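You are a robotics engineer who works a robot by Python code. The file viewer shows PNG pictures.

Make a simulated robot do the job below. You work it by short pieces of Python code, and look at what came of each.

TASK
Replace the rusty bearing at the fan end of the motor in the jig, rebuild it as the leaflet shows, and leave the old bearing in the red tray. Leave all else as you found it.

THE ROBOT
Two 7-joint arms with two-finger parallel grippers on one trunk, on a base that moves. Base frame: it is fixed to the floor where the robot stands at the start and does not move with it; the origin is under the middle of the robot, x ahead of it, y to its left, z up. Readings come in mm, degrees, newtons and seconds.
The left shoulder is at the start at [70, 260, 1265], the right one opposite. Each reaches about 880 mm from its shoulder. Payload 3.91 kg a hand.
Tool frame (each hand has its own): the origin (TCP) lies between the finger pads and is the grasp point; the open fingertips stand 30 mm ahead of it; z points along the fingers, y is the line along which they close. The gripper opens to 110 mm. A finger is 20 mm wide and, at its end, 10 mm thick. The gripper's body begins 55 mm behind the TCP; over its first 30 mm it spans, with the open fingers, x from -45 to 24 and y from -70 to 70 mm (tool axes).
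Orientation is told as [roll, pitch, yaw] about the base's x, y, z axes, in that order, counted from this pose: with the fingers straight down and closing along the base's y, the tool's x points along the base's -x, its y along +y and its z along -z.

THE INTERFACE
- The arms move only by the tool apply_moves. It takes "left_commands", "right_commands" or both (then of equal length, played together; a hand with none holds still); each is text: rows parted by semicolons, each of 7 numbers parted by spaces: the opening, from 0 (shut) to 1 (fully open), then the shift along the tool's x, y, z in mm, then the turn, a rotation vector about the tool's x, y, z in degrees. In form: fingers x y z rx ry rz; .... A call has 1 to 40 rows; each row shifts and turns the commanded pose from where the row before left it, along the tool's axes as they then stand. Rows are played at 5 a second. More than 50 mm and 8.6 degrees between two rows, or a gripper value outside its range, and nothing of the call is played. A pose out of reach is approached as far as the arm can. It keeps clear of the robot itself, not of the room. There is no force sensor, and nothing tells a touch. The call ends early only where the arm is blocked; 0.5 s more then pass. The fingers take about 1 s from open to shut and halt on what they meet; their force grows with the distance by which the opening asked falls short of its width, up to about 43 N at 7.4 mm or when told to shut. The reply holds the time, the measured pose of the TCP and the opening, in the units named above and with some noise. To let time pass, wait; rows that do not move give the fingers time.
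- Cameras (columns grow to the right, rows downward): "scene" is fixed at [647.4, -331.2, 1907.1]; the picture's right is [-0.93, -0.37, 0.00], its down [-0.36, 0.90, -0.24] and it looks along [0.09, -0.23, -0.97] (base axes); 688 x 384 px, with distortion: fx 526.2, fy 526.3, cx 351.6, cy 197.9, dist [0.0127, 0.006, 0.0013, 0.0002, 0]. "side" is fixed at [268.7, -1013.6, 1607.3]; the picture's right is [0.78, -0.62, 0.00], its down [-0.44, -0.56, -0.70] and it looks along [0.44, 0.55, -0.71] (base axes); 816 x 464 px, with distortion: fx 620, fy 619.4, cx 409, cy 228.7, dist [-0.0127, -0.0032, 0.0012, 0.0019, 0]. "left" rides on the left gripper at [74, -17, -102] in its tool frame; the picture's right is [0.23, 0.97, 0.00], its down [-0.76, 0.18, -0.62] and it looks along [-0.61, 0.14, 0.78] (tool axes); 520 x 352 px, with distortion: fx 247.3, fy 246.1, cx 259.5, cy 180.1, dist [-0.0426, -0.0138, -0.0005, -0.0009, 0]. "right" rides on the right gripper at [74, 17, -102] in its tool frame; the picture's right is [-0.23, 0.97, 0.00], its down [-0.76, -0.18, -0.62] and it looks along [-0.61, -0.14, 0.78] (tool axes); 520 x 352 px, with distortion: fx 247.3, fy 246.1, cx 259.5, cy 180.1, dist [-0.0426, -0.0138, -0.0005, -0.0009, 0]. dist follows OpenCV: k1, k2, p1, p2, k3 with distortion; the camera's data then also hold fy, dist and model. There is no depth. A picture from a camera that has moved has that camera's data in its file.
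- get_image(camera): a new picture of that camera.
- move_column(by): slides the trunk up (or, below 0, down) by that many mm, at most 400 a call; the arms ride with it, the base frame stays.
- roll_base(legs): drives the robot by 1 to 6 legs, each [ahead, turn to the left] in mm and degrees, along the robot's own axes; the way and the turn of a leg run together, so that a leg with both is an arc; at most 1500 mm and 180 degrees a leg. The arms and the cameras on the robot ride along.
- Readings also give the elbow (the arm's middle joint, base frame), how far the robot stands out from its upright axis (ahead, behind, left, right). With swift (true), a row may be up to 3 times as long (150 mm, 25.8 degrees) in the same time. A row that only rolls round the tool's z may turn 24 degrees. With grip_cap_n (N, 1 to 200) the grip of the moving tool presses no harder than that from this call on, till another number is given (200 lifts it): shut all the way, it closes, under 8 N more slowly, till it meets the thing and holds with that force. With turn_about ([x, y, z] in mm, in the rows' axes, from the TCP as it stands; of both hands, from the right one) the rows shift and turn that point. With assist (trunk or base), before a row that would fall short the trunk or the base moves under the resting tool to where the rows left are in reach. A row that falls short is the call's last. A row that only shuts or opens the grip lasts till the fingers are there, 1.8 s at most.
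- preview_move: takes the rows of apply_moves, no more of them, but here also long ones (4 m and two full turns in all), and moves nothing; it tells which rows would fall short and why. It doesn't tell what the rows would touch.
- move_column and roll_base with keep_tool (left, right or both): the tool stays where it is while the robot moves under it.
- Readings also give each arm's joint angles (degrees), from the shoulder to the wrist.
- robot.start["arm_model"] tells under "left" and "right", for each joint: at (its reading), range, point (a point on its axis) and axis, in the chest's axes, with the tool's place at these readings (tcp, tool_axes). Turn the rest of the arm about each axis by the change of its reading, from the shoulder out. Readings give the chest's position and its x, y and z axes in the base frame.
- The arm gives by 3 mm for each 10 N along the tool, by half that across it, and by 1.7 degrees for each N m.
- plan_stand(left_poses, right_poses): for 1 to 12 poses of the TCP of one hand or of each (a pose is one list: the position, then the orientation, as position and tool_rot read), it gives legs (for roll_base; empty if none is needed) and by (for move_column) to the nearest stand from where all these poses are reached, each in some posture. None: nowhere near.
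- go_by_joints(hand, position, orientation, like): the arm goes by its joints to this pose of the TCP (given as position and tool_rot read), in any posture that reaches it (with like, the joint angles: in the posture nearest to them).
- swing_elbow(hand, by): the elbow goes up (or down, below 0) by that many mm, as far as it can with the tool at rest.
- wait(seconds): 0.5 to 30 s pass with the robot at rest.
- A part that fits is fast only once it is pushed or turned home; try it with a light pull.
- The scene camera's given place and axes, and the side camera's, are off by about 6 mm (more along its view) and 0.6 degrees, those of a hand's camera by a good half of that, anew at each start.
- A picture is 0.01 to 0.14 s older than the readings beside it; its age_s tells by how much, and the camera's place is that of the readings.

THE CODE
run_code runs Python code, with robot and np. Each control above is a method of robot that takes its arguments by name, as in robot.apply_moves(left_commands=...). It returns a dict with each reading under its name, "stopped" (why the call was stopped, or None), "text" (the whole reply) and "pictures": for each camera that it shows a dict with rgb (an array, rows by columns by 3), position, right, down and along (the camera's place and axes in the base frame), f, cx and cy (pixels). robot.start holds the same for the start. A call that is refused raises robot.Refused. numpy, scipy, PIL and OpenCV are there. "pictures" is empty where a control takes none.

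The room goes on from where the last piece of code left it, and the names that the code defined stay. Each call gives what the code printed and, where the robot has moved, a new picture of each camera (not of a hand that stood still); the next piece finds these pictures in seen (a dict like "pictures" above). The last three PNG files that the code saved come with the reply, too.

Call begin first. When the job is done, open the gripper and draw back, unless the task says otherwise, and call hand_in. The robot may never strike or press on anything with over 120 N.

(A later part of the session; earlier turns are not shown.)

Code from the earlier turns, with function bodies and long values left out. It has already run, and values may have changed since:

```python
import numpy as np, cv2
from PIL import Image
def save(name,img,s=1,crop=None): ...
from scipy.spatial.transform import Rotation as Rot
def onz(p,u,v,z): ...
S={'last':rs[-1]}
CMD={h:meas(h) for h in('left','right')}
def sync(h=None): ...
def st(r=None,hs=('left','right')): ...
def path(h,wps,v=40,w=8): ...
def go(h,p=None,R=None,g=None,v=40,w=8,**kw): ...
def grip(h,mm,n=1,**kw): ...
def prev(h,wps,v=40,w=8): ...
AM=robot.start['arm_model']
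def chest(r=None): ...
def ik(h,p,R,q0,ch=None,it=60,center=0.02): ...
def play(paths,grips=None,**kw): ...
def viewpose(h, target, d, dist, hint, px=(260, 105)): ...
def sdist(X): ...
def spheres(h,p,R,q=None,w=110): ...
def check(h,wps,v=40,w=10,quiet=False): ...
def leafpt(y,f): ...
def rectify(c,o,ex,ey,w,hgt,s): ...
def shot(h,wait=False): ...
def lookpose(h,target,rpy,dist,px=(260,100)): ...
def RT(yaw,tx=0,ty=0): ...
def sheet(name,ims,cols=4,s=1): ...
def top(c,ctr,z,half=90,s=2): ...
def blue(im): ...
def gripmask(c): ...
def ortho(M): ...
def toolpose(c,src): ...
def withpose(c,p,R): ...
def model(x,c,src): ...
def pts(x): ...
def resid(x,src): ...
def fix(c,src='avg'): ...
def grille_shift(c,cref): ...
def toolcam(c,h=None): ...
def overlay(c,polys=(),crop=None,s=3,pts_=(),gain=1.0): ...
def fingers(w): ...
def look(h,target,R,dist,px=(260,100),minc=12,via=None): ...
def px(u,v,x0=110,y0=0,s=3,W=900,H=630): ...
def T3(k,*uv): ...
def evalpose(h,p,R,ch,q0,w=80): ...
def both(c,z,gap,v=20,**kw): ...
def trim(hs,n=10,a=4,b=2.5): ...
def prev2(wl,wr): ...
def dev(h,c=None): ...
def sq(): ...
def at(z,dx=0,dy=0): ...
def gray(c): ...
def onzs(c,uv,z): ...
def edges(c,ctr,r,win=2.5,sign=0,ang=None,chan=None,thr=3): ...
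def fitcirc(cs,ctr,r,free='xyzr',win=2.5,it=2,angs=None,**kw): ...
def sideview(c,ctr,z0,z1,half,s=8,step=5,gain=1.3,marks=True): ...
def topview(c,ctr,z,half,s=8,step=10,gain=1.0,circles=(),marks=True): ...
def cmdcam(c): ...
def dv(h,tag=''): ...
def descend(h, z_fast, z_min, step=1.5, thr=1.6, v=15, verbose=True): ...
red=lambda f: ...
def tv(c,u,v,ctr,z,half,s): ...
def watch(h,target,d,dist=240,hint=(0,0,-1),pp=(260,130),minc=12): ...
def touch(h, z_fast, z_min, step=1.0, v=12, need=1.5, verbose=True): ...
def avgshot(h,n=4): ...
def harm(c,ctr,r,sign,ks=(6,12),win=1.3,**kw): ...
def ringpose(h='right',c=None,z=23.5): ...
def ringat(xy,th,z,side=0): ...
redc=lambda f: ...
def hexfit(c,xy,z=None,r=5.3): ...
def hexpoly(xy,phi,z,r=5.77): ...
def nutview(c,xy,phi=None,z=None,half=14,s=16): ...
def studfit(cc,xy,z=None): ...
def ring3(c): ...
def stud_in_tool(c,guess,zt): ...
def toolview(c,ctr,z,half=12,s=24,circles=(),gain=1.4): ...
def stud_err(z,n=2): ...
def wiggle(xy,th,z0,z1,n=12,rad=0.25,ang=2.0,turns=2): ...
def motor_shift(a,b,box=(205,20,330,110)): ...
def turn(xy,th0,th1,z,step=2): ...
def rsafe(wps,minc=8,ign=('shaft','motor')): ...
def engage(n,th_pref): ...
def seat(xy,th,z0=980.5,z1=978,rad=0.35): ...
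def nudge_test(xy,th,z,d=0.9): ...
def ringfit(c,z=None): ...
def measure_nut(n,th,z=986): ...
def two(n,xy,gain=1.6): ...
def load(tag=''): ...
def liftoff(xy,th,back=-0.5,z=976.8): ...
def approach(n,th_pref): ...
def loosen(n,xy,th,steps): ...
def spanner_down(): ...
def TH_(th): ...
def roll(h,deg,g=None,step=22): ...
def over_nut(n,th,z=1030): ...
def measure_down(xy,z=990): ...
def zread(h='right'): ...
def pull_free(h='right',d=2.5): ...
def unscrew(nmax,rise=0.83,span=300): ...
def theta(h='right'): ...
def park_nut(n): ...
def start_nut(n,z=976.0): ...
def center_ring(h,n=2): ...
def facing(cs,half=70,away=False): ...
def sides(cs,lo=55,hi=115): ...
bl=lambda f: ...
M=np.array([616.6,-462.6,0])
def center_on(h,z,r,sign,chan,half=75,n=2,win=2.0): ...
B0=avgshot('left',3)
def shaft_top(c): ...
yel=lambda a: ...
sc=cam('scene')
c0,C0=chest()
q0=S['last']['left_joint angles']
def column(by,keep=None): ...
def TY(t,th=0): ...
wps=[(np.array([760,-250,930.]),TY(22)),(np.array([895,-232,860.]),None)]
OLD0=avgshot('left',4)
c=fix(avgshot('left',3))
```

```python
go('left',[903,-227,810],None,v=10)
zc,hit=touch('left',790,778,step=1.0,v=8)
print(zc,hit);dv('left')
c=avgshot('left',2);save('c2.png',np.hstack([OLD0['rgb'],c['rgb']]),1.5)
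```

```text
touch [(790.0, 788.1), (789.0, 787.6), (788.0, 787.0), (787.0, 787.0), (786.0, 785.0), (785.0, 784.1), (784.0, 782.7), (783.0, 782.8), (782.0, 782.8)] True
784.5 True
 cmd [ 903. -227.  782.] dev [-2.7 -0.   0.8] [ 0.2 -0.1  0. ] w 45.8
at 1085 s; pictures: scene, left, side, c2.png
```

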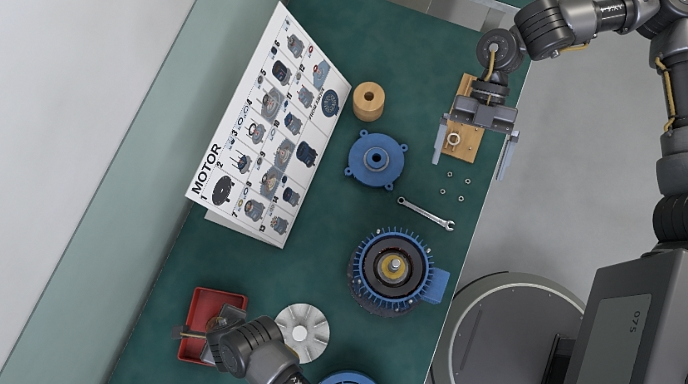

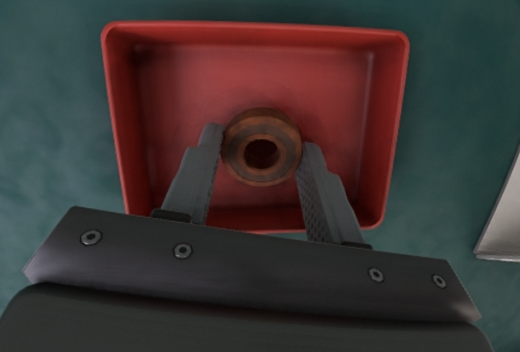

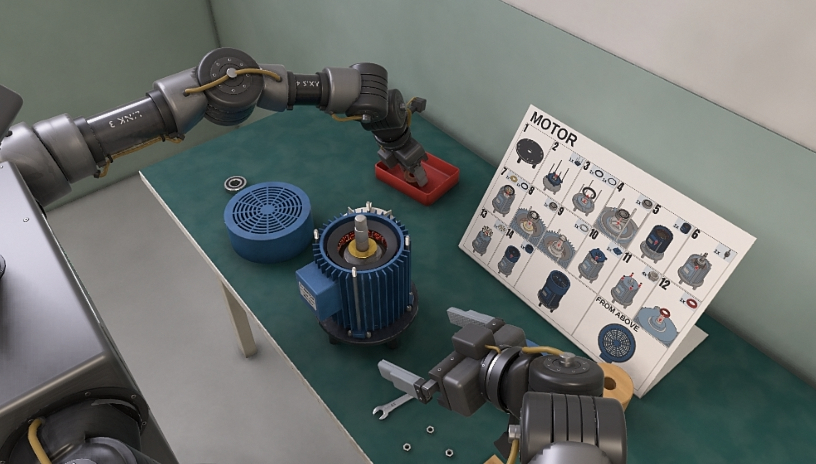

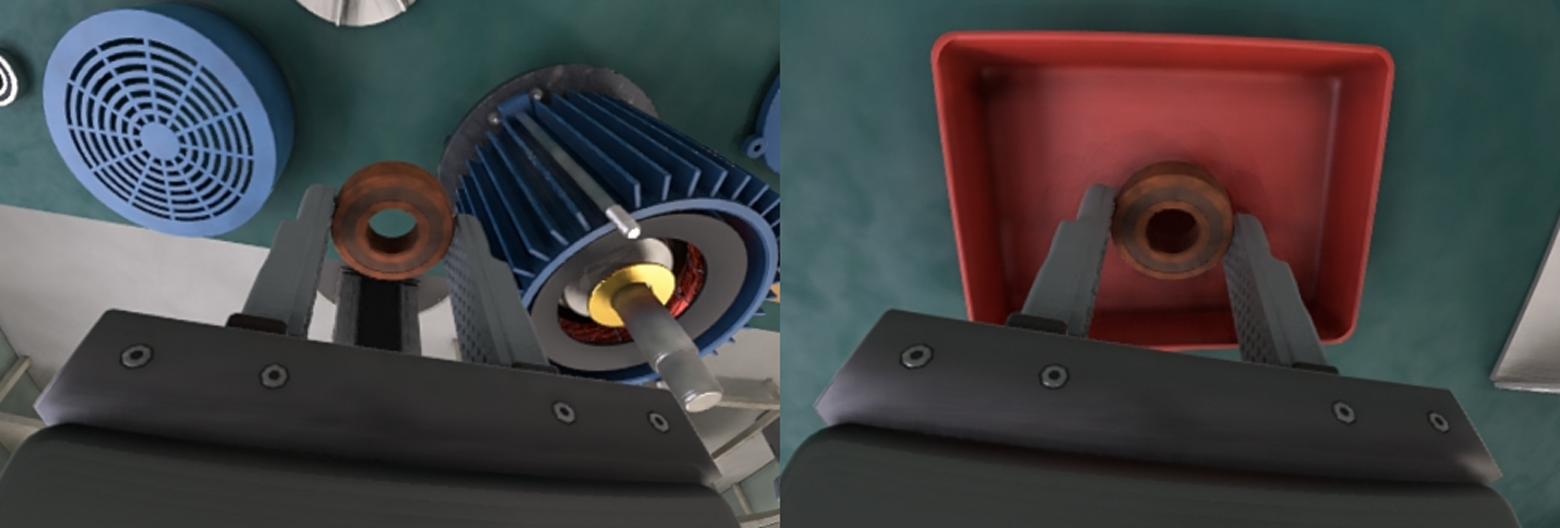

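```python
go('left',[903,-227,784],None,v=2)
grip('left',0,3,grip_cap_n=6);dv('left')
go('left',[905,-227,780.5],None,v=1);dv('left')
go('left',[906.5,-227,777],None,v=1);dv('left');a=avgshot('left',2)
grip('left',62,4);b=avgshot('left',2)
p=CMD['left'][0];go('left',p-CMD['left'][1][:,2]*60,None,v=10,grip_cap_n=200);c=avgshot('left',2)
save('c3.png',np.hstack([a['rgb'],b['rgb'],c['rgb']]),1.2)
```

```text
cmd [ 903. -227.  784.] dev [-3.2  1.1 -0.5] [ 0.2  0.1 -0.1] w 46.6
 cmd [ 905.  -227.   780.5] dev [-2.2  0.4  0.2] [ 0.2  0.1 -0. ] w 46.7
 cmd [ 906.5 -227.   777. ] dev [-2.4 -0.4 -0.9] [ 0.2  0.  -0.1] w 46.6
at 1094 s; pictures: scene, left, side, c3.png
```

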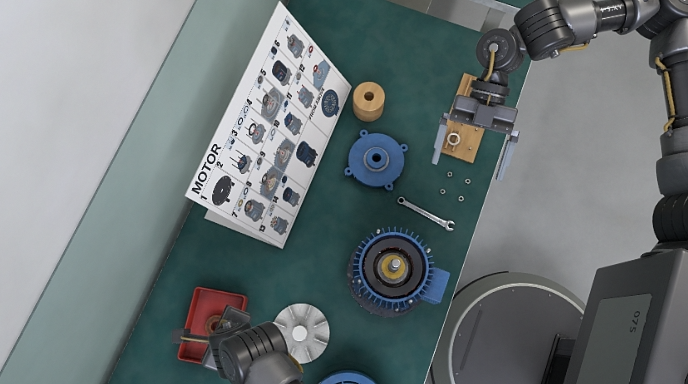

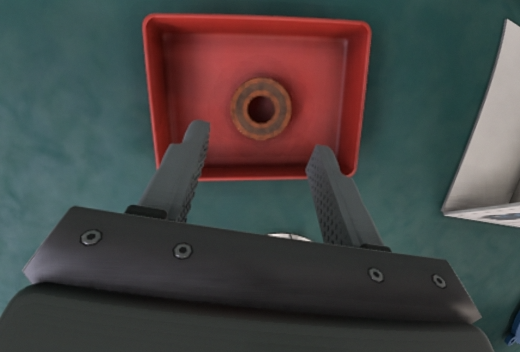

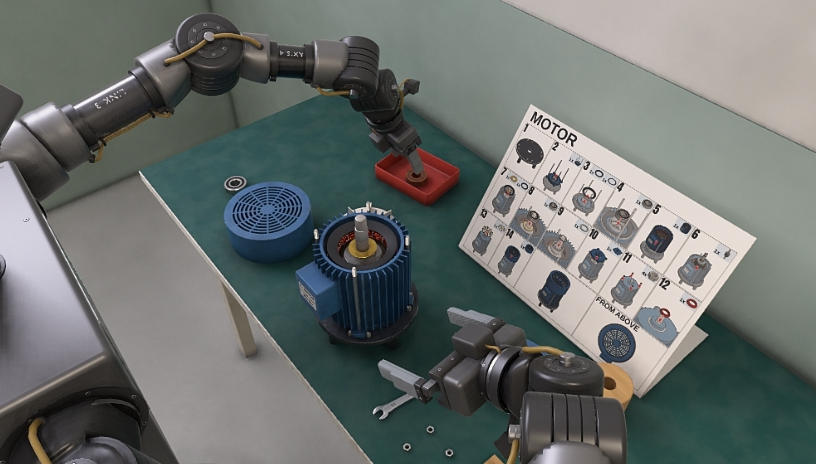

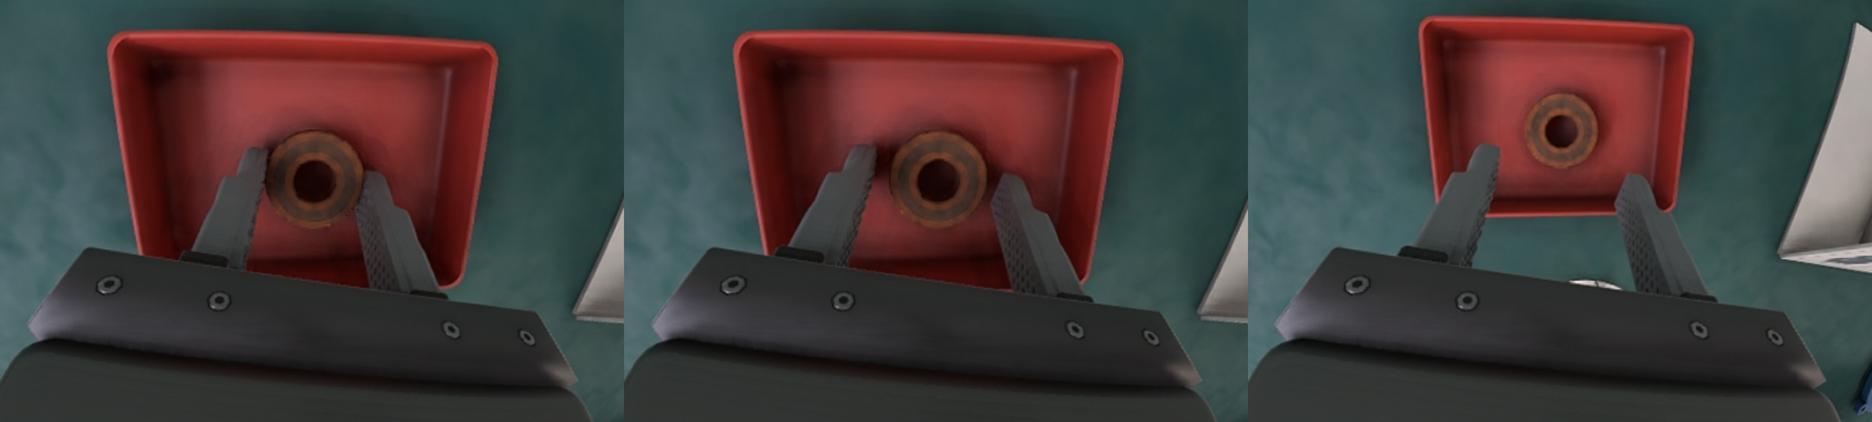

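```python
wps=[(np.array([780,-232,900.]),None),(np.array([660,-200,920.]),TH_(0))]
check('left',wps);play({'left':path('left',wps,v=30)})
column(150)
NB=np.array([598,-6.3,753.5])
go('left',[620,-150,1000],TH_(0),v=30)
trim(['left','right'])
wps=[(np.array([598,-6,900.]),TH_(0)),(np.array([598,-6,815.]),TH_(0))]
check('left',wps+[(np.array([598,-6,772.]),None)]);prev('left',wps+[(np.array([598,-6,772.]),None)])
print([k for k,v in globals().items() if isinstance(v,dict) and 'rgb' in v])
import os;print(sorted(os.listdir('.')))
```

```text
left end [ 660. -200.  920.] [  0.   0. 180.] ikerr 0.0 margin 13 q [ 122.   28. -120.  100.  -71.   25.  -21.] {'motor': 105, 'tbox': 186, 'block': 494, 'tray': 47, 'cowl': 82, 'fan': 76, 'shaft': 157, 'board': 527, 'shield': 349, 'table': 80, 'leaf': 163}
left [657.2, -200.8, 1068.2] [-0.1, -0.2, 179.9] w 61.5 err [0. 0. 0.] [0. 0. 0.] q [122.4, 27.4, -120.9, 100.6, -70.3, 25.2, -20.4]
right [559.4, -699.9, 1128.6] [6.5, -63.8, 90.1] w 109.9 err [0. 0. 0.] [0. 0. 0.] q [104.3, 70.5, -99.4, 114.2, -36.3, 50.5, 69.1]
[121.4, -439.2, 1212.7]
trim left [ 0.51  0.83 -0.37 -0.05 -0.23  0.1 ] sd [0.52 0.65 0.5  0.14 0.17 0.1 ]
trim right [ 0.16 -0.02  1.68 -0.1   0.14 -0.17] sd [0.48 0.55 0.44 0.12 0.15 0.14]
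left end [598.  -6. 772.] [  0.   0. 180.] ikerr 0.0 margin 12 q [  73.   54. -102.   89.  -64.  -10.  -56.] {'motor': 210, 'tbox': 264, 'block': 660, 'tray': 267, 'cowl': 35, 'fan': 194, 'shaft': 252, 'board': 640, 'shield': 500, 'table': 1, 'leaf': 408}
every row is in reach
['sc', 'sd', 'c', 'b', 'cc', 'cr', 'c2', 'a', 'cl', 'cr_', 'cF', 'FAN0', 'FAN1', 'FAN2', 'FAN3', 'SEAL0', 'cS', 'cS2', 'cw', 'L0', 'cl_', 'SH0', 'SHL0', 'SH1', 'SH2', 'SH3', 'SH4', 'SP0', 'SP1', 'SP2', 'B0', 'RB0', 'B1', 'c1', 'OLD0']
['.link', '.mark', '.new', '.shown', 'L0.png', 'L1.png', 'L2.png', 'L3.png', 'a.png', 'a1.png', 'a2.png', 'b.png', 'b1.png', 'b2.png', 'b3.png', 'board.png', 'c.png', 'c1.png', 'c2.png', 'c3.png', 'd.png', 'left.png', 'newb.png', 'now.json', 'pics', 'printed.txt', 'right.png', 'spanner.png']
at 1113 s; pictures: scene, right, left, side
```

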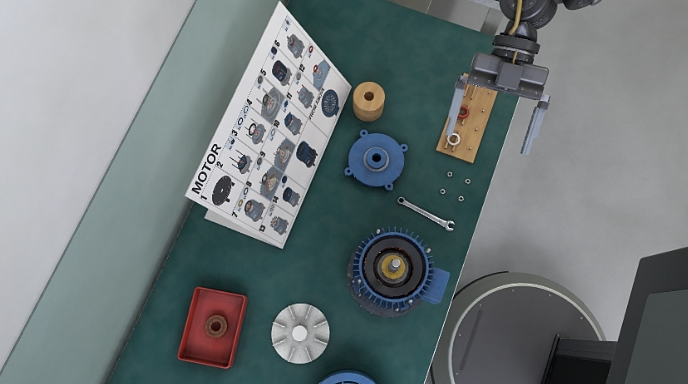

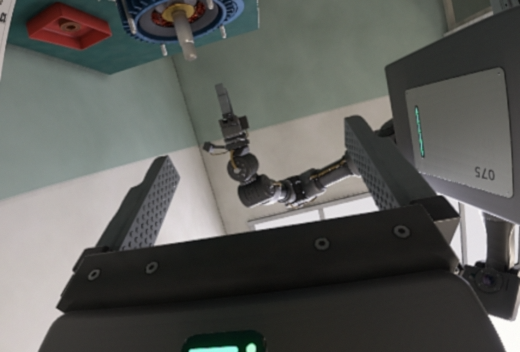

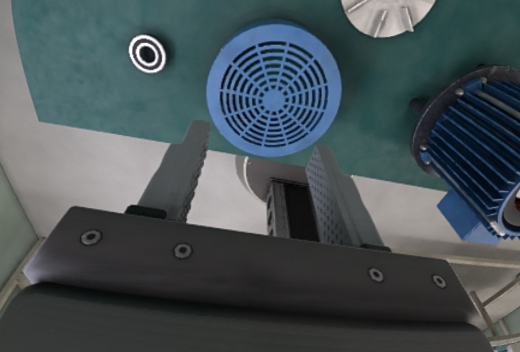

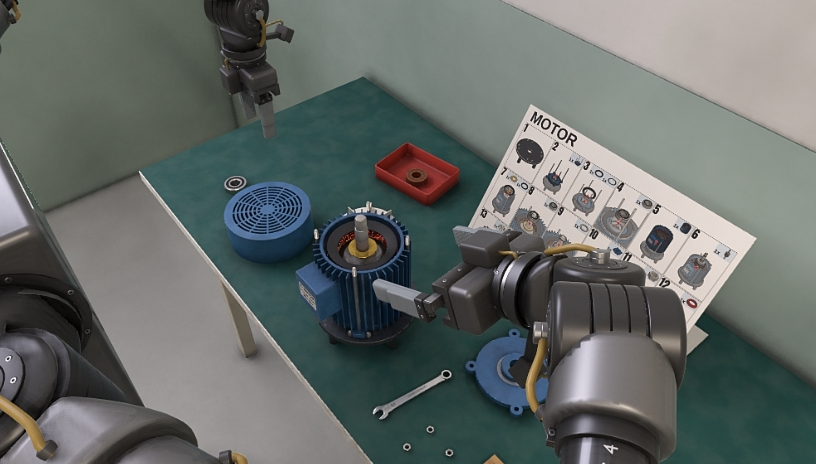

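View L1.png

```text
The path L1.png is not an absolute path, it should start with `/`. Maybe you meant /L1.png?
```

```python
play({'left':path('left',wps,v=30)})
c=avgshot('left',3);cc=cmdcam(c)
print(fitcirc(cc,NB,23.5,'xy',sign=-1,angs=[np.r_[60:301:4]]),fitcirc(cc,NB,23.5,'xyr',sign=-1,angs=[np.r_[0:360:4]]))
save('d1.png',topview(cc,NB,753.5,35,10,circles=(23.5,10)))
import os;print(os.getcwd())
for n in ('L0','L1','L2','L3'): print(n,Image.open(n+'.png').size)
Image.open('L1.png').save('d2.png');Image.open('L2.png').save('d3.png')
```

```text
(array([599.06,  -7.01, 753.5 ,  23.5 ]), 0.19, 60) (array([598.78,  -7.02, 753.5 ,  23.24]), 0.09, 90)
/workdir/runs/start0
L0 (760, 1100)
L1 (760, 1100)
L2 (760, 1100)
L3 (760, 1100)
at 1116 s; pictures: scene, left, side, d1.png, d2.png, d3.png
```

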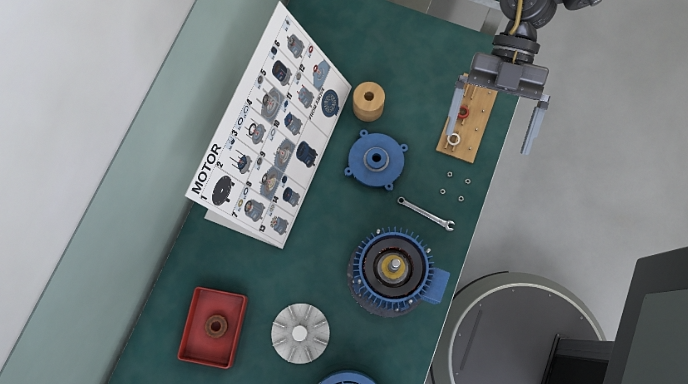

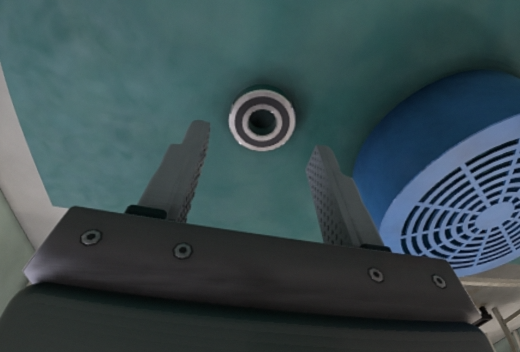

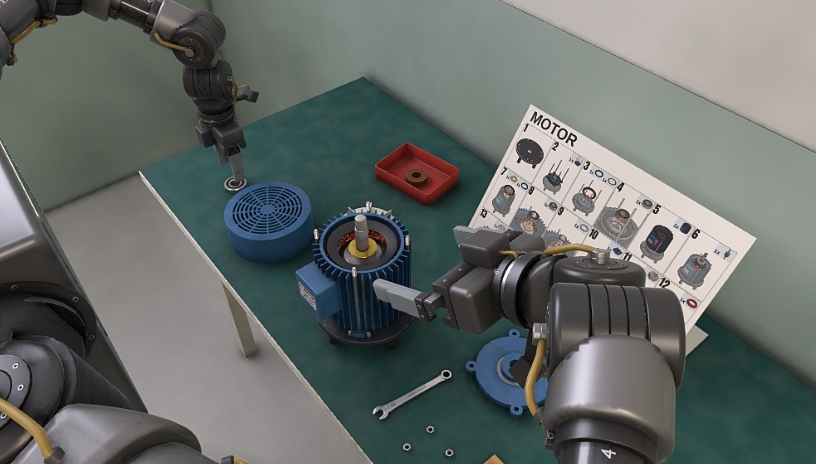

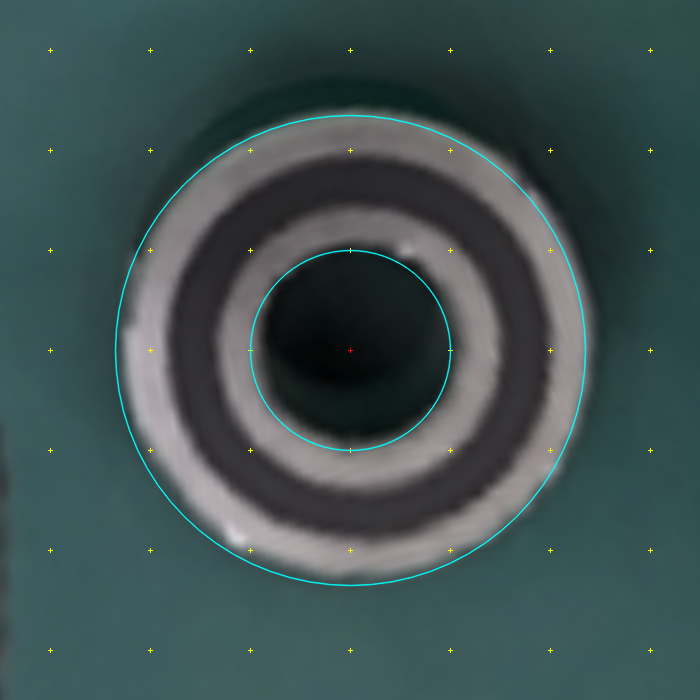

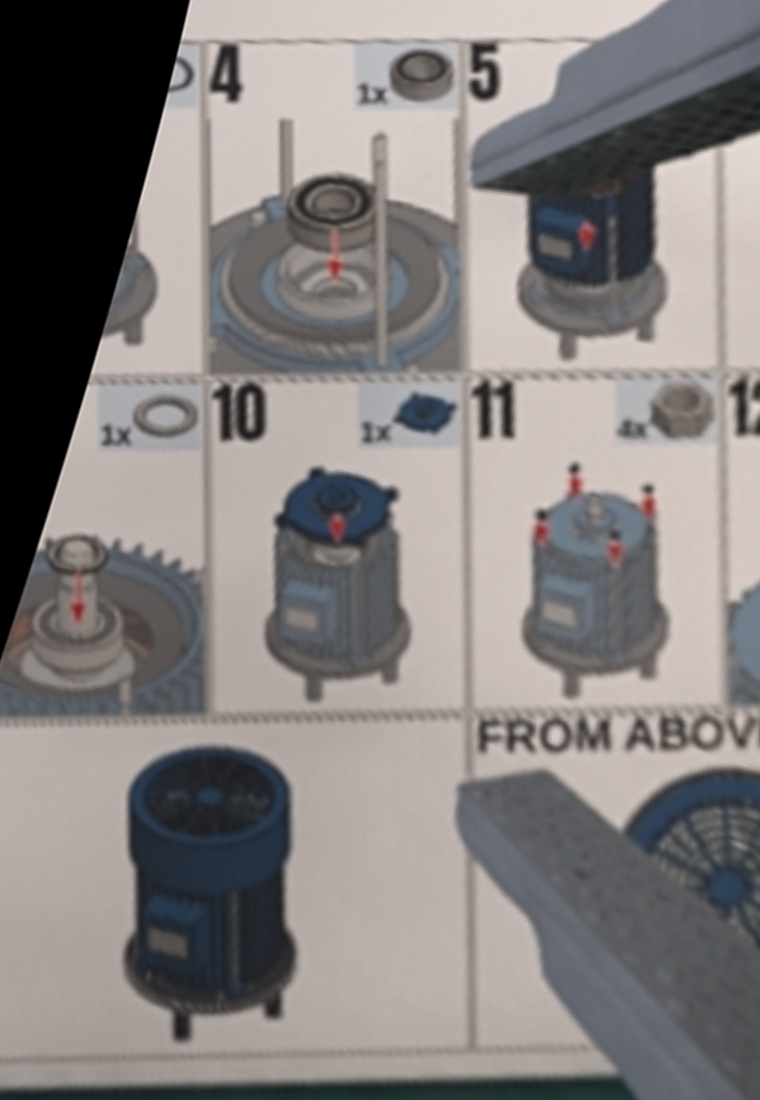

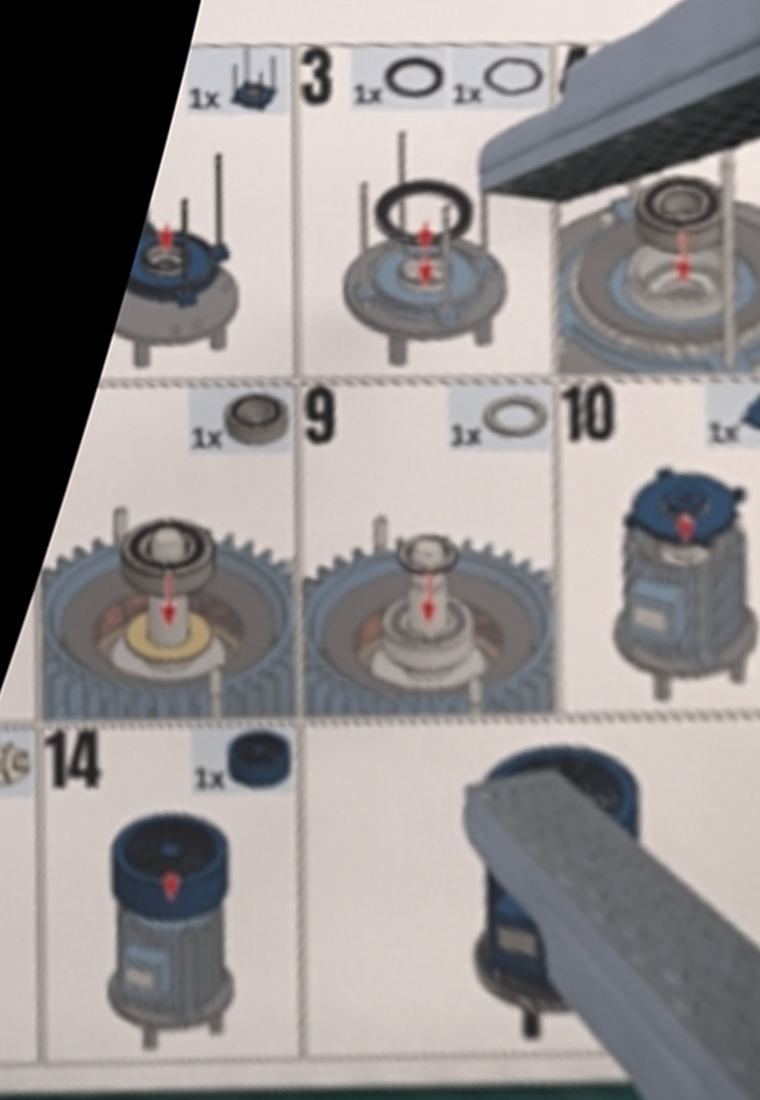

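```python
go('left',[598.8,-7,790],None,g=58/110,v=12)
cc=cmdcam(avgshot('left',3));f=fitcirc(cc,[598.8,-7,753.7],23.3,'xyr',sign=-1,angs=[np.r_[0:360:4]]);print(f)
xy=f[0][:2];assert np.linalg.norm(xy-[598.8,-7])<1.5
go('left',np.r_[xy,773],None,v=5);dv('left')
grip('left',0,1);dv('left')
go('left',np.r_[xy,790],None,v=6)
NEW0=avgshot('left',4)
print('in hand',fitcirc(toolcam(NEW0),[0,0,19.3],23.3,'xyz',sign=-1,angs=[np.r_[-55:56:4,125:236:4]]))
save('d4.png',np.hstack([toolview(OLD0,[0,0],19.3,32,10,(23.5,10)),toolview(NEW0,[0,0],19.3,32,10,(23.5,10))]))
```

```text
(array([597.85,  -6.92, 753.7 ,  23.2 ]), 0.11, 90)
 cmd [597.8  -6.9 773. ] dev [-0.9  0.2  0.2] [ 0.1  0.1 -0.2] w 57.5
 cmd [597.8  -6.9 773. ] dev [-0.7  0.2  0.1] [ 0.1 -0.  -0.2] w 45.4
in hand (array([ 0.18,  0.17, 19.46, 23.3 ]), 0.09, 56)
at 1121 s; pictures: scene, left, side, d4.png
```

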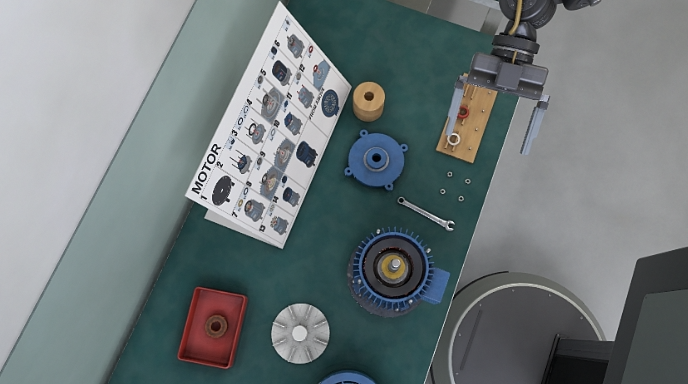

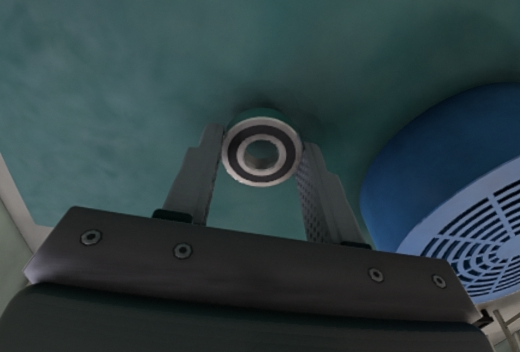

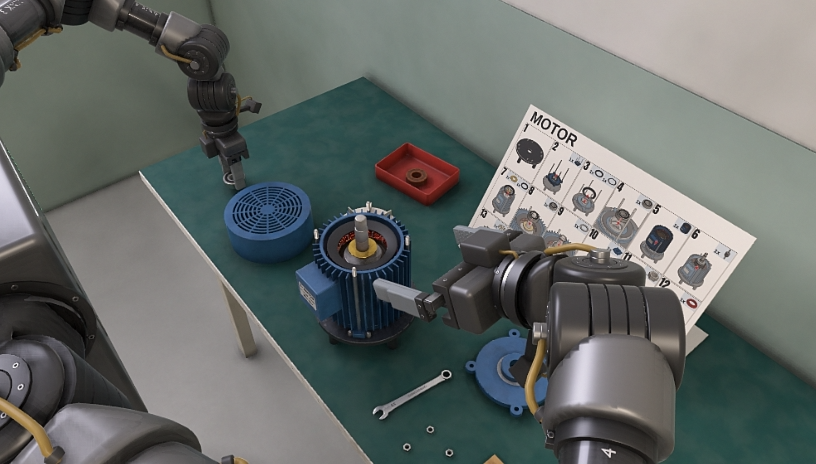

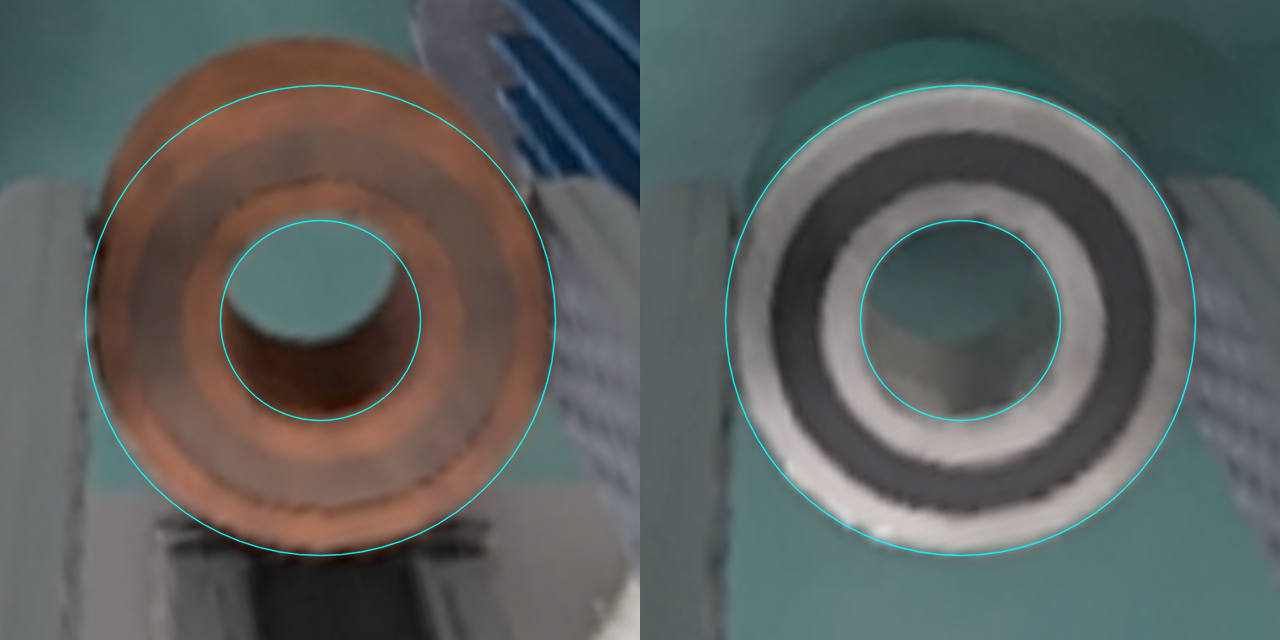

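```python
wps=[(np.r_[xy,900],None),(np.array([610,-250,1060.]),None),(np.r_[M[:2],1060],None)]
check('left',wps);play({'left':path('left',wps,v=30)})
go('right',[600,-640,1060],None,v=30)
print(watch('right',at(975),[0,1,0.0],235))
go('left',np.r_[M[:2],1030],None,v=10)
c=avgshot('left',3);cc=cmdcam(c)
yel=lambda a:(a[...,0]+a[...,1])/2-a[...,2]
print('ring',fitcirc(cc,at(923),21.8,'xy',sign=-1,chan=yel,angs=[np.r_[-80:81:4]]))
print('rim',fitcirc(cc,at(933.5),58.4,'xy',sign=1,chan=bl,angs=[np.r_[-100:101:4]]))
cr=fix(avgshot('right',3))
save('e1.png',np.hstack([topview(cc,M,923,35,10,circles=(21.8,10)),sideview(cr,M,955,1025,35,10,gain=1.4)]));st()
```

```text
left end [ 617. -463. 1060.] [  0.   0. 180.] ikerr 0.0 margin 10 q [ 119.   -5. -112.   89.  -65.   30.    6.] {'motor': 73, 'tbox': 123, 'block': 420, 'tray': 291, 'cowl': 70, 'fan': 219, 'shaft': 42, 'board': 407, 'shield': 311, 'table': 56, 'leaf': 315}
True
ring (array([ 616.85, -463.01,  923.  ,   21.8 ]), 0.01, 41)
rim (array([ 616.8 , -462.89,  933.5 ,   58.4 ]), 0.16, 47)
left [615.7, -463.4, 1029.9] [-0.2, 0.0, 179.9] w 45.4 err [-0.9 -0.8 -0.1] [ 0.2 -0.  -0.1] q [114.3, -5.4, -111.3, 89.1, -66.8, 24.7, 4.8]
right [622.9, -572.4, 994.8] [6.1, -63.8, 90.2] w 109.9 err [ 1.  -0.2 -0.8] [ 0.1 -0.2 -0.2] q [82.2, 48.8, -97.2, 103.1, -26.9, 33.4, 62.7]
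at 1131 s; pictures: scene, right, left, side, e1.png
```

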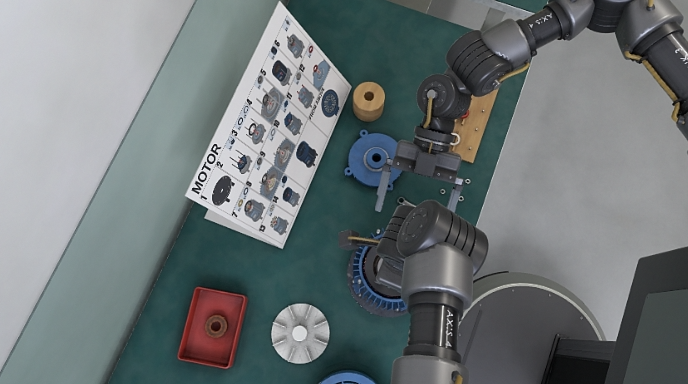

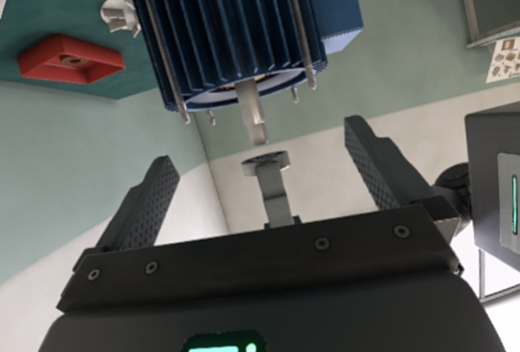

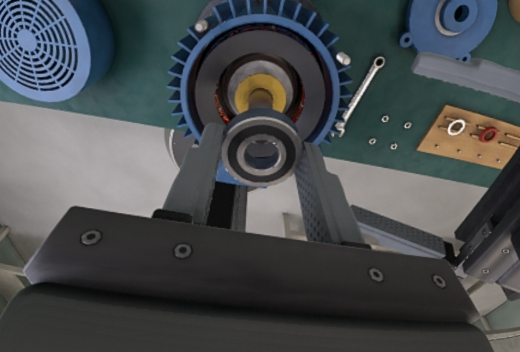

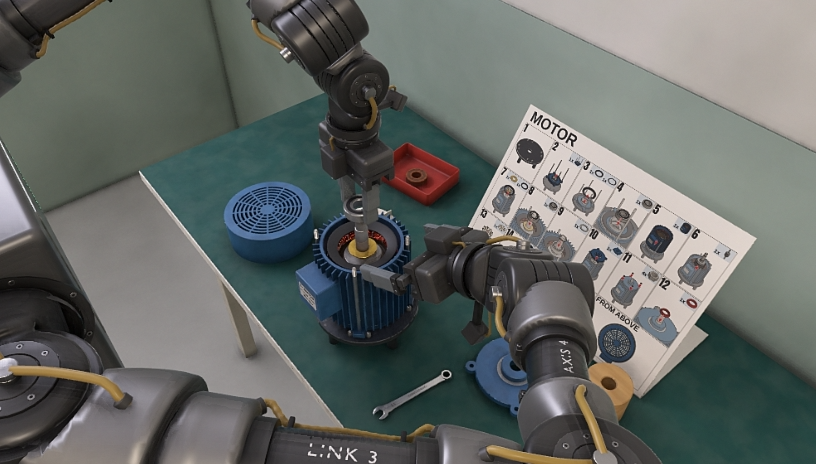

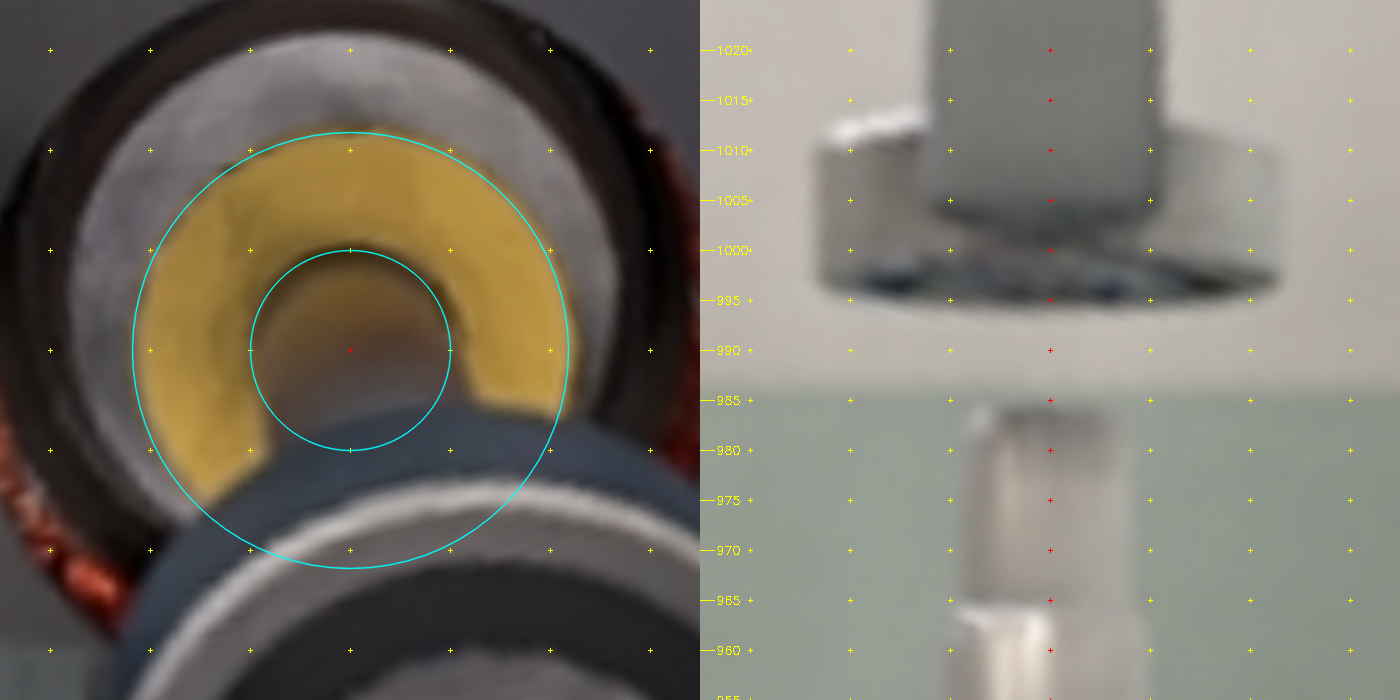

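```python
ML=np.array([616.7,-462.8,0])
go('left',ML+[0,0,1021],None,v=5);dv('left')
go('left',ML+[0,0,1014],None,v=3);dv('left')
go('left',ML+[0,0,1003],None,v=4);dv('left')
c=avgshot('left',3);print(shaft_top(c))
ims=[toolview(c,[0,0],19.5,16,18,(10,8))]
for z in (1000,998,996,994,992,989):
    go('left',ML+[0,0,z],None,v=2);e=dv('left')
    if e[2]>2.2: break
c=avgshot('left',3);print(shaft_top(c));ims.append(toolview(c,[0,0],19.5,16,18,(10,8)))
cr=fix(avgshot('right',3));ims.append(sideview(cr,M,940,1004,32,9,gain=1.4))
save('e2.png',np.hstack(ims))
```

```text
cmd [ 616.7 -462.8 1021. ] dev [ 0.2  0.1 -0.7] [ 0.2 -0.  -0.2] w 45.4
 cmd [ 616.7 -462.8 1014. ] dev [ 0.6 -0.6 -0.2] [ 0.2  0.  -0.1] w 45.4
 cmd [ 616.7 -462.8 1003. ] dev [-0.7 -0.4  0.2] [ 0.1  0.  -0.1] w 45.4
(array([-5.22,  0.74, 26.73,  8.  ]), 0.09, 33)
 cmd [ 616.7 -462.8 1000. ] dev [-1.  -0.6 -0.7] [ 0.2  0.  -0.1] w 45.4
 cmd [ 616.7 -462.8  998. ] dev [ 0.2 -0.3 -0. ] [ 0.2 -0.  -0.1] w 45.4
 cmd [ 616.7 -462.8  996. ] dev [-0.6 -1.1  1. ] [ 0.2  0.  -0.2] w 45.4
 cmd [ 616.7 -462.8  994. ] dev [-0.9 -0.6  0.5] [ 0.2  0.  -0.1] w 45.4
 cmd [ 616.7 -462.8  992. ] dev [-1.4 -0.1  0.5] [ 0.2  0.  -0.1] w 45.4
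 cmd [ 616.7 -462.8  989. ] dev [-0.7 -0.8  0.4] [ 0.2  0.1 -0.1] w 45.4
(array([-3.69,  0.94, 10.49,  8.  ]), 0.12, 33)
at 1139 s; pictures: scene, left, side, e2.png
```

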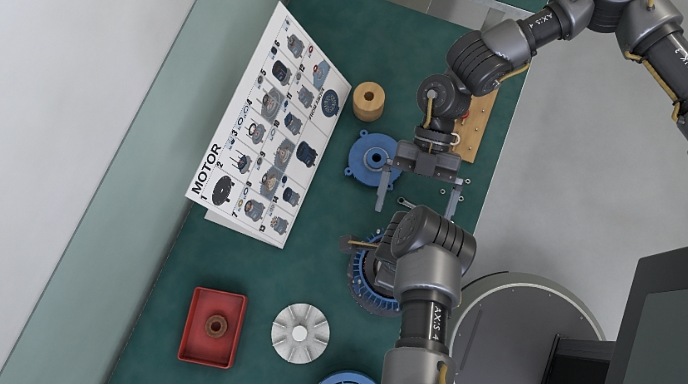

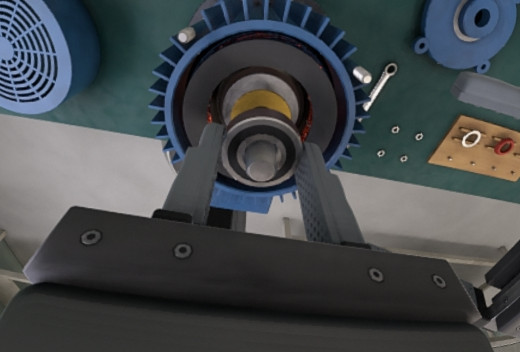

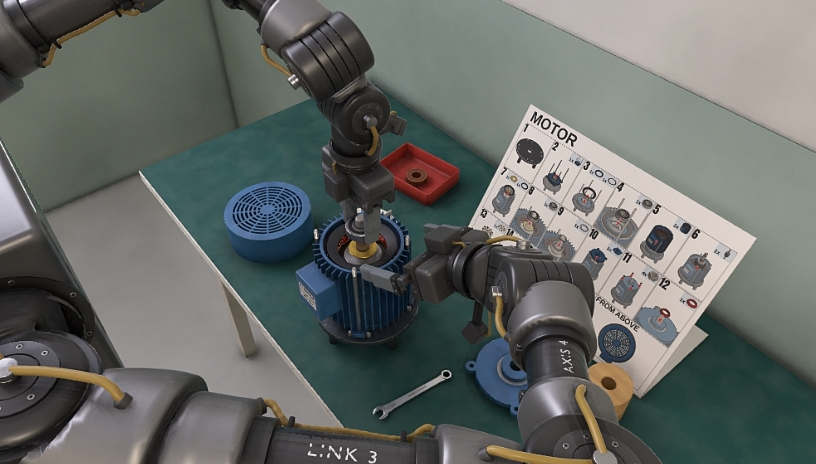

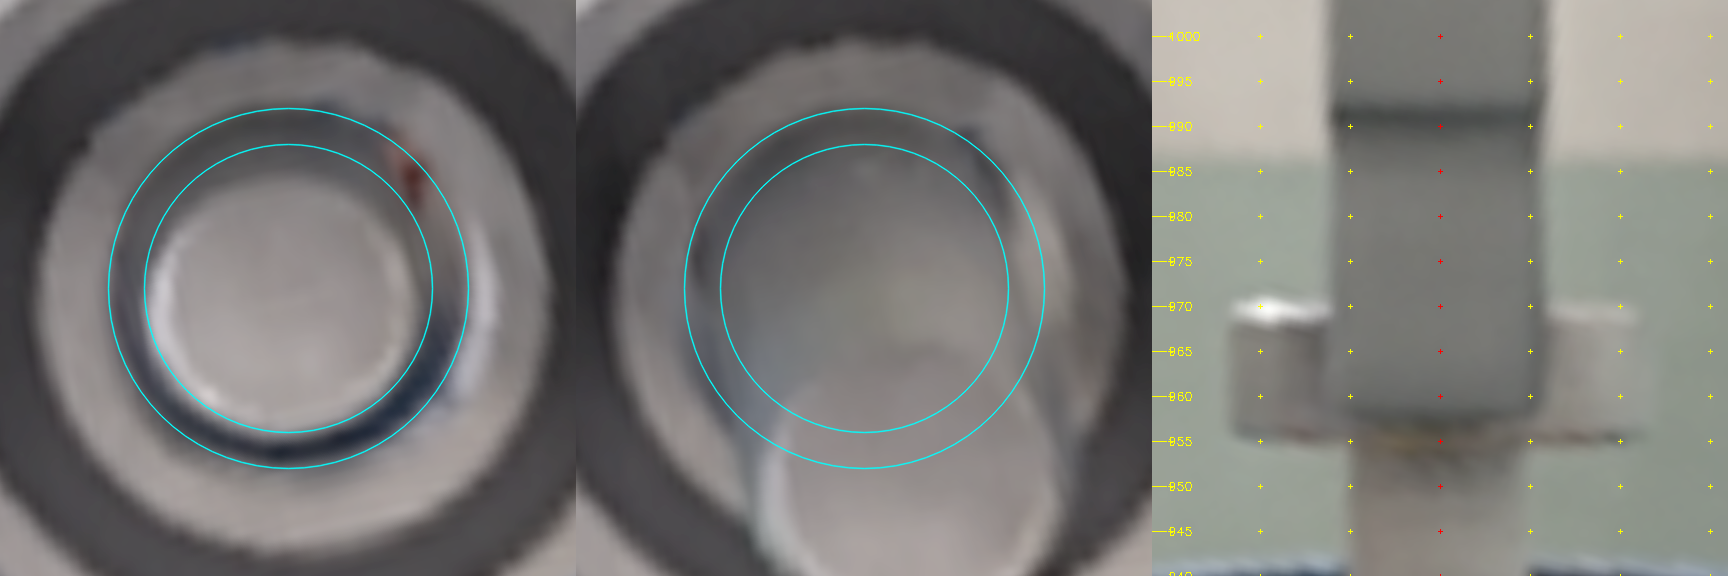

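```python
def rimz(h='left',r=58.4,z=933.5):
    c=avgshot(h,2);th=theta(h);f=fitcirc(cmdcam(c),at(z),r,'xyz',sign=1,chan=bl,angs=[th+np.r_[-75:76:3]],win=3.5);return f[0][:3],f[1]
log=[]
for z in (980,970,964,961,959,958,957,956,955,954,952,950):
    go('left',ML+[0,0,z],None,v=4 if z>963 else 2);e=dv('left');print('   rim',rimz())
    if e[2]>7: break
c=avgshot('left',3);cr=fix(avgshot('right',3))
save('e3.png',np.hstack([toolview(c,[0,0],19.5,32,10,(23.5,10)),sideview(cr,M,916,980,32,10,gain=1.4)]))
```

```text
cmd [ 616.7 -462.8  980. ] dev [ 0.  -0.2  0.5] [ 0.2  0.1 -0.1] w 45.4
   rim (array([ 617.15, -462.21,  935.36]), 0.09)
 cmd [ 616.7 -462.8  970. ] dev [ 0.  -0.6  0.2] [ 0.2  0.  -0.1] w 45.4
   rim (array([ 616.78, -461.61,  936.97]), 0.15)
 cmd [ 616.7 -462.8  964. ] dev [-0.5 -0.4  0.1] [ 0.2 -0.  -0.1] w 45.4
   rim (array([ 616.74, -462.08,  938.05]), 0.13)
 cmd [ 616.7 -462.8  961. ] dev [-1.3 -0.5 -0. ] [ 0.1 -0.  -0.1] w 45.4
   rim (array([ 617.19, -461.97,  936.95]), 0.14)
 cmd [ 616.7 -462.8  959. ] dev [-0.7 -0.3  0.2] [ 0.2 -0.  -0.1] w 45.4
   rim (array([ 616.99, -461.7 ,  936.43]), 0.1)
 cmd [ 616.7 -462.8  958. ] dev [ 0.1 -0.1  0.5] [ 0.2  0.  -0.1] w 45.4
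   rim (array([ 616.87, -462.08,  936.48]), 0.13)
 cmd [ 616.7 -462.8  957. ] dev [0.2 0.  1.3] [ 0.1 -0.  -0.1] w 45.4
   rim (array([ 616.76, -462.06,  937.17]), 0.16)
 cmd [ 616.7 -462.8  956. ] dev [-0.1 -0.6  0.7] [ 0.2  0.1 -0.1] w 45.4
   rim (array([ 616.81, -462.09,  938.79]), 0.21)
 cmd [ 616.7 -462.8  955. ] dev [ 0.  -0.6  1.6] [ 0.2  0.1 -0.1] w 45.4
   rim (array([ 616.74, -461.94,  937.97]), 0.2)
 cmd [ 616.7 -462.8  954. ] dev [-0.2 -0.6  1.8] [ 0.  -0.1 -0.1] w 45.4
   rim (array([ 616.95, -462.22,  937.52]), 0.24)
 cmd [ 616.7 -462.8  952. ] dev [-0.3 -0.7  3.8] [ 0.1 -0.1 -0.1] w 45.4
   rim (array([ 617.02, -462.2 ,  935.74]), 0.2)
 cmd [ 616.7 -462.8  950. ] dev [-0.3 -0.7  5.8] [ 0.1 -0.1 -0.1] w 45.4
   rim (array([ 616.91, -461.85,  932.15]), 0.14)
at 1153 s; pictures: scene, left, side, e3.png
```

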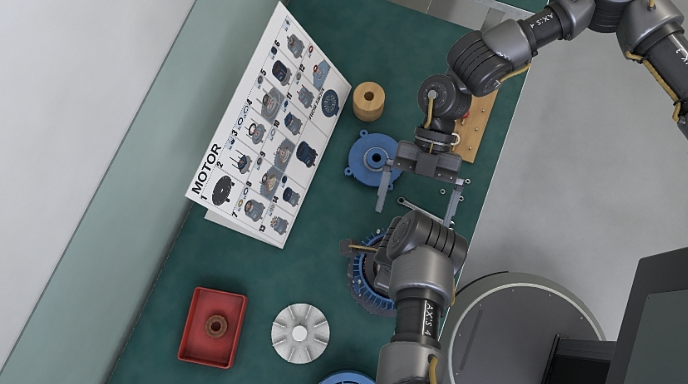

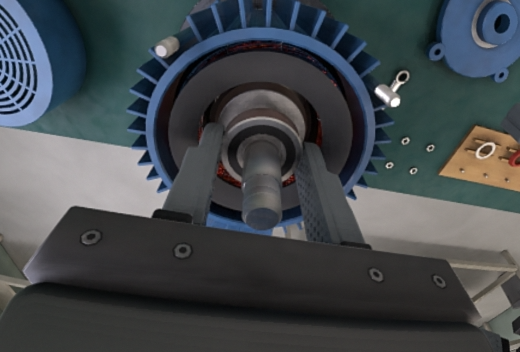

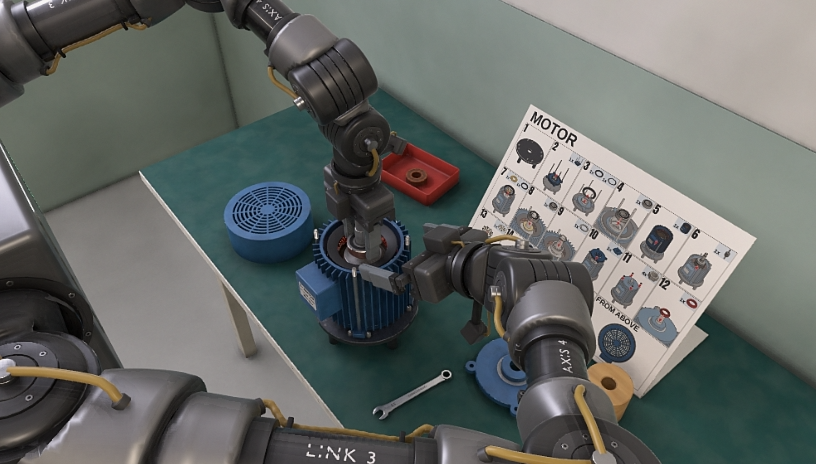

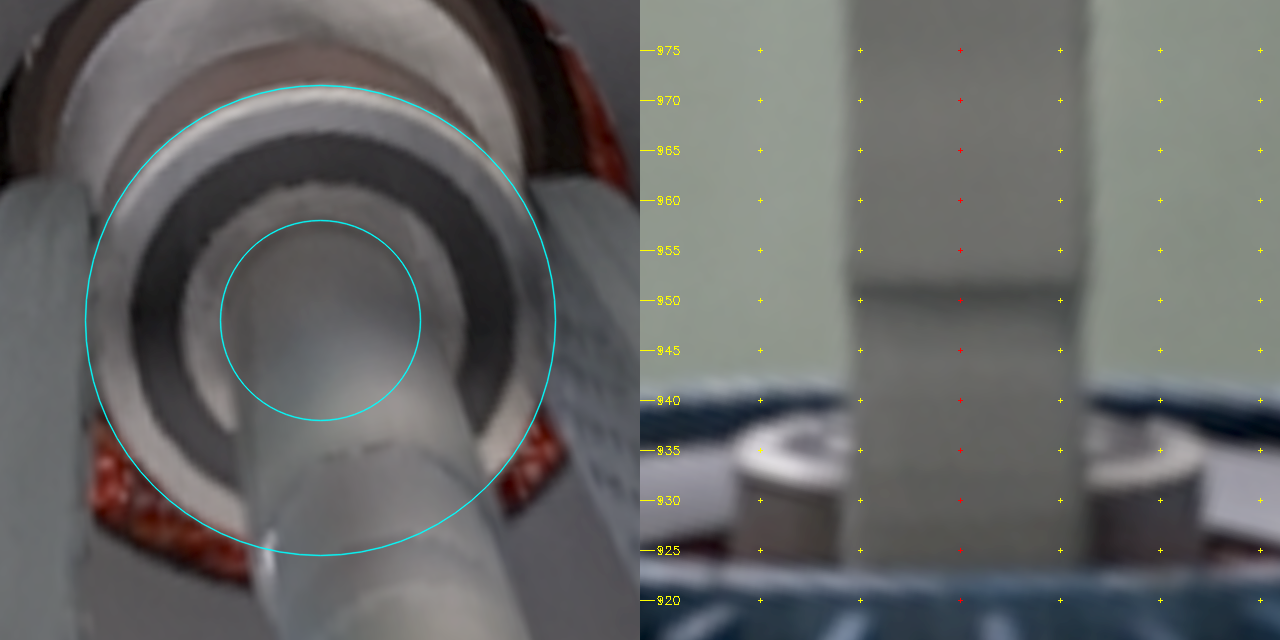

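```python
go('left',ML+[0,0,947],None,v=2);dv('left');cP=avgshot('left',3)
go('left',ML+[0,0,955.5],None,v=3);dv('left');c0_=avgshot('left',3)
go('left',ML+[0,0,957.3],None,v=1.5);dv('left');cU=avgshot('left',3)
go('left',ML+[0,0,952],None,v=2);go('left',ML+[0,0,955.5],None,v=2)
for k in ('B0','B1','RB0'): v=globals()[k];print(k,v.get('hand'),v['cmd'][0],v['w'])
def stop(c,z0):
    return fitcirc(toolcam(c),[0,0,z0],7.3,'z',sign=-1,angs=[np.r_[120:241:4]],win=2.5)
for n,c in (('push',cP),('rest',c0_),('pull',cU),('B0',B0)): print(n,stop(c,-28.7))
save('e4.png',np.hstack([overlay(c,crop=(200,90,330,250),s=3.5) for c in (B0,cP,c0_,cU)]))
```

```text
cmd [ 616.7 -462.8  947. ] dev [-0.5 -0.8  8.8] [ 0.1 -0.1 -0.1] w 45.4
 cmd [ 616.7 -462.8  955.5] dev [-0.2 -0.8  0.3] [ 0.1 -0.  -0.1] w 45.4
 cmd [ 616.7 -462.8  957.3] dev [-0.4 -0.5  0.3] [ 0.2  0.1 -0.1] w 45.4
B0 left [ 617.49 -461.82  957.  ] 45.8
B1 left [ 617.49 -461.82  968.  ] 45.8
RB0 right [ 621.92366301 -585.67959663  985.5751136 ] 109.9
push (array([  0.  ,   0.  , -31.63,   7.3 ]), 0.3, 19)
rest (array([  0. ,   0. , -28.1,   7.3]), 0.28, 13)
pull (array([  0.  ,   0.  , -30.38,   7.3 ]), 0.49, 16)
B0 (array([  0. ,   0. , -27.8,   7.3]), 0.3, 18)
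at 1158 s; pictures: scene, side, e4.png
```

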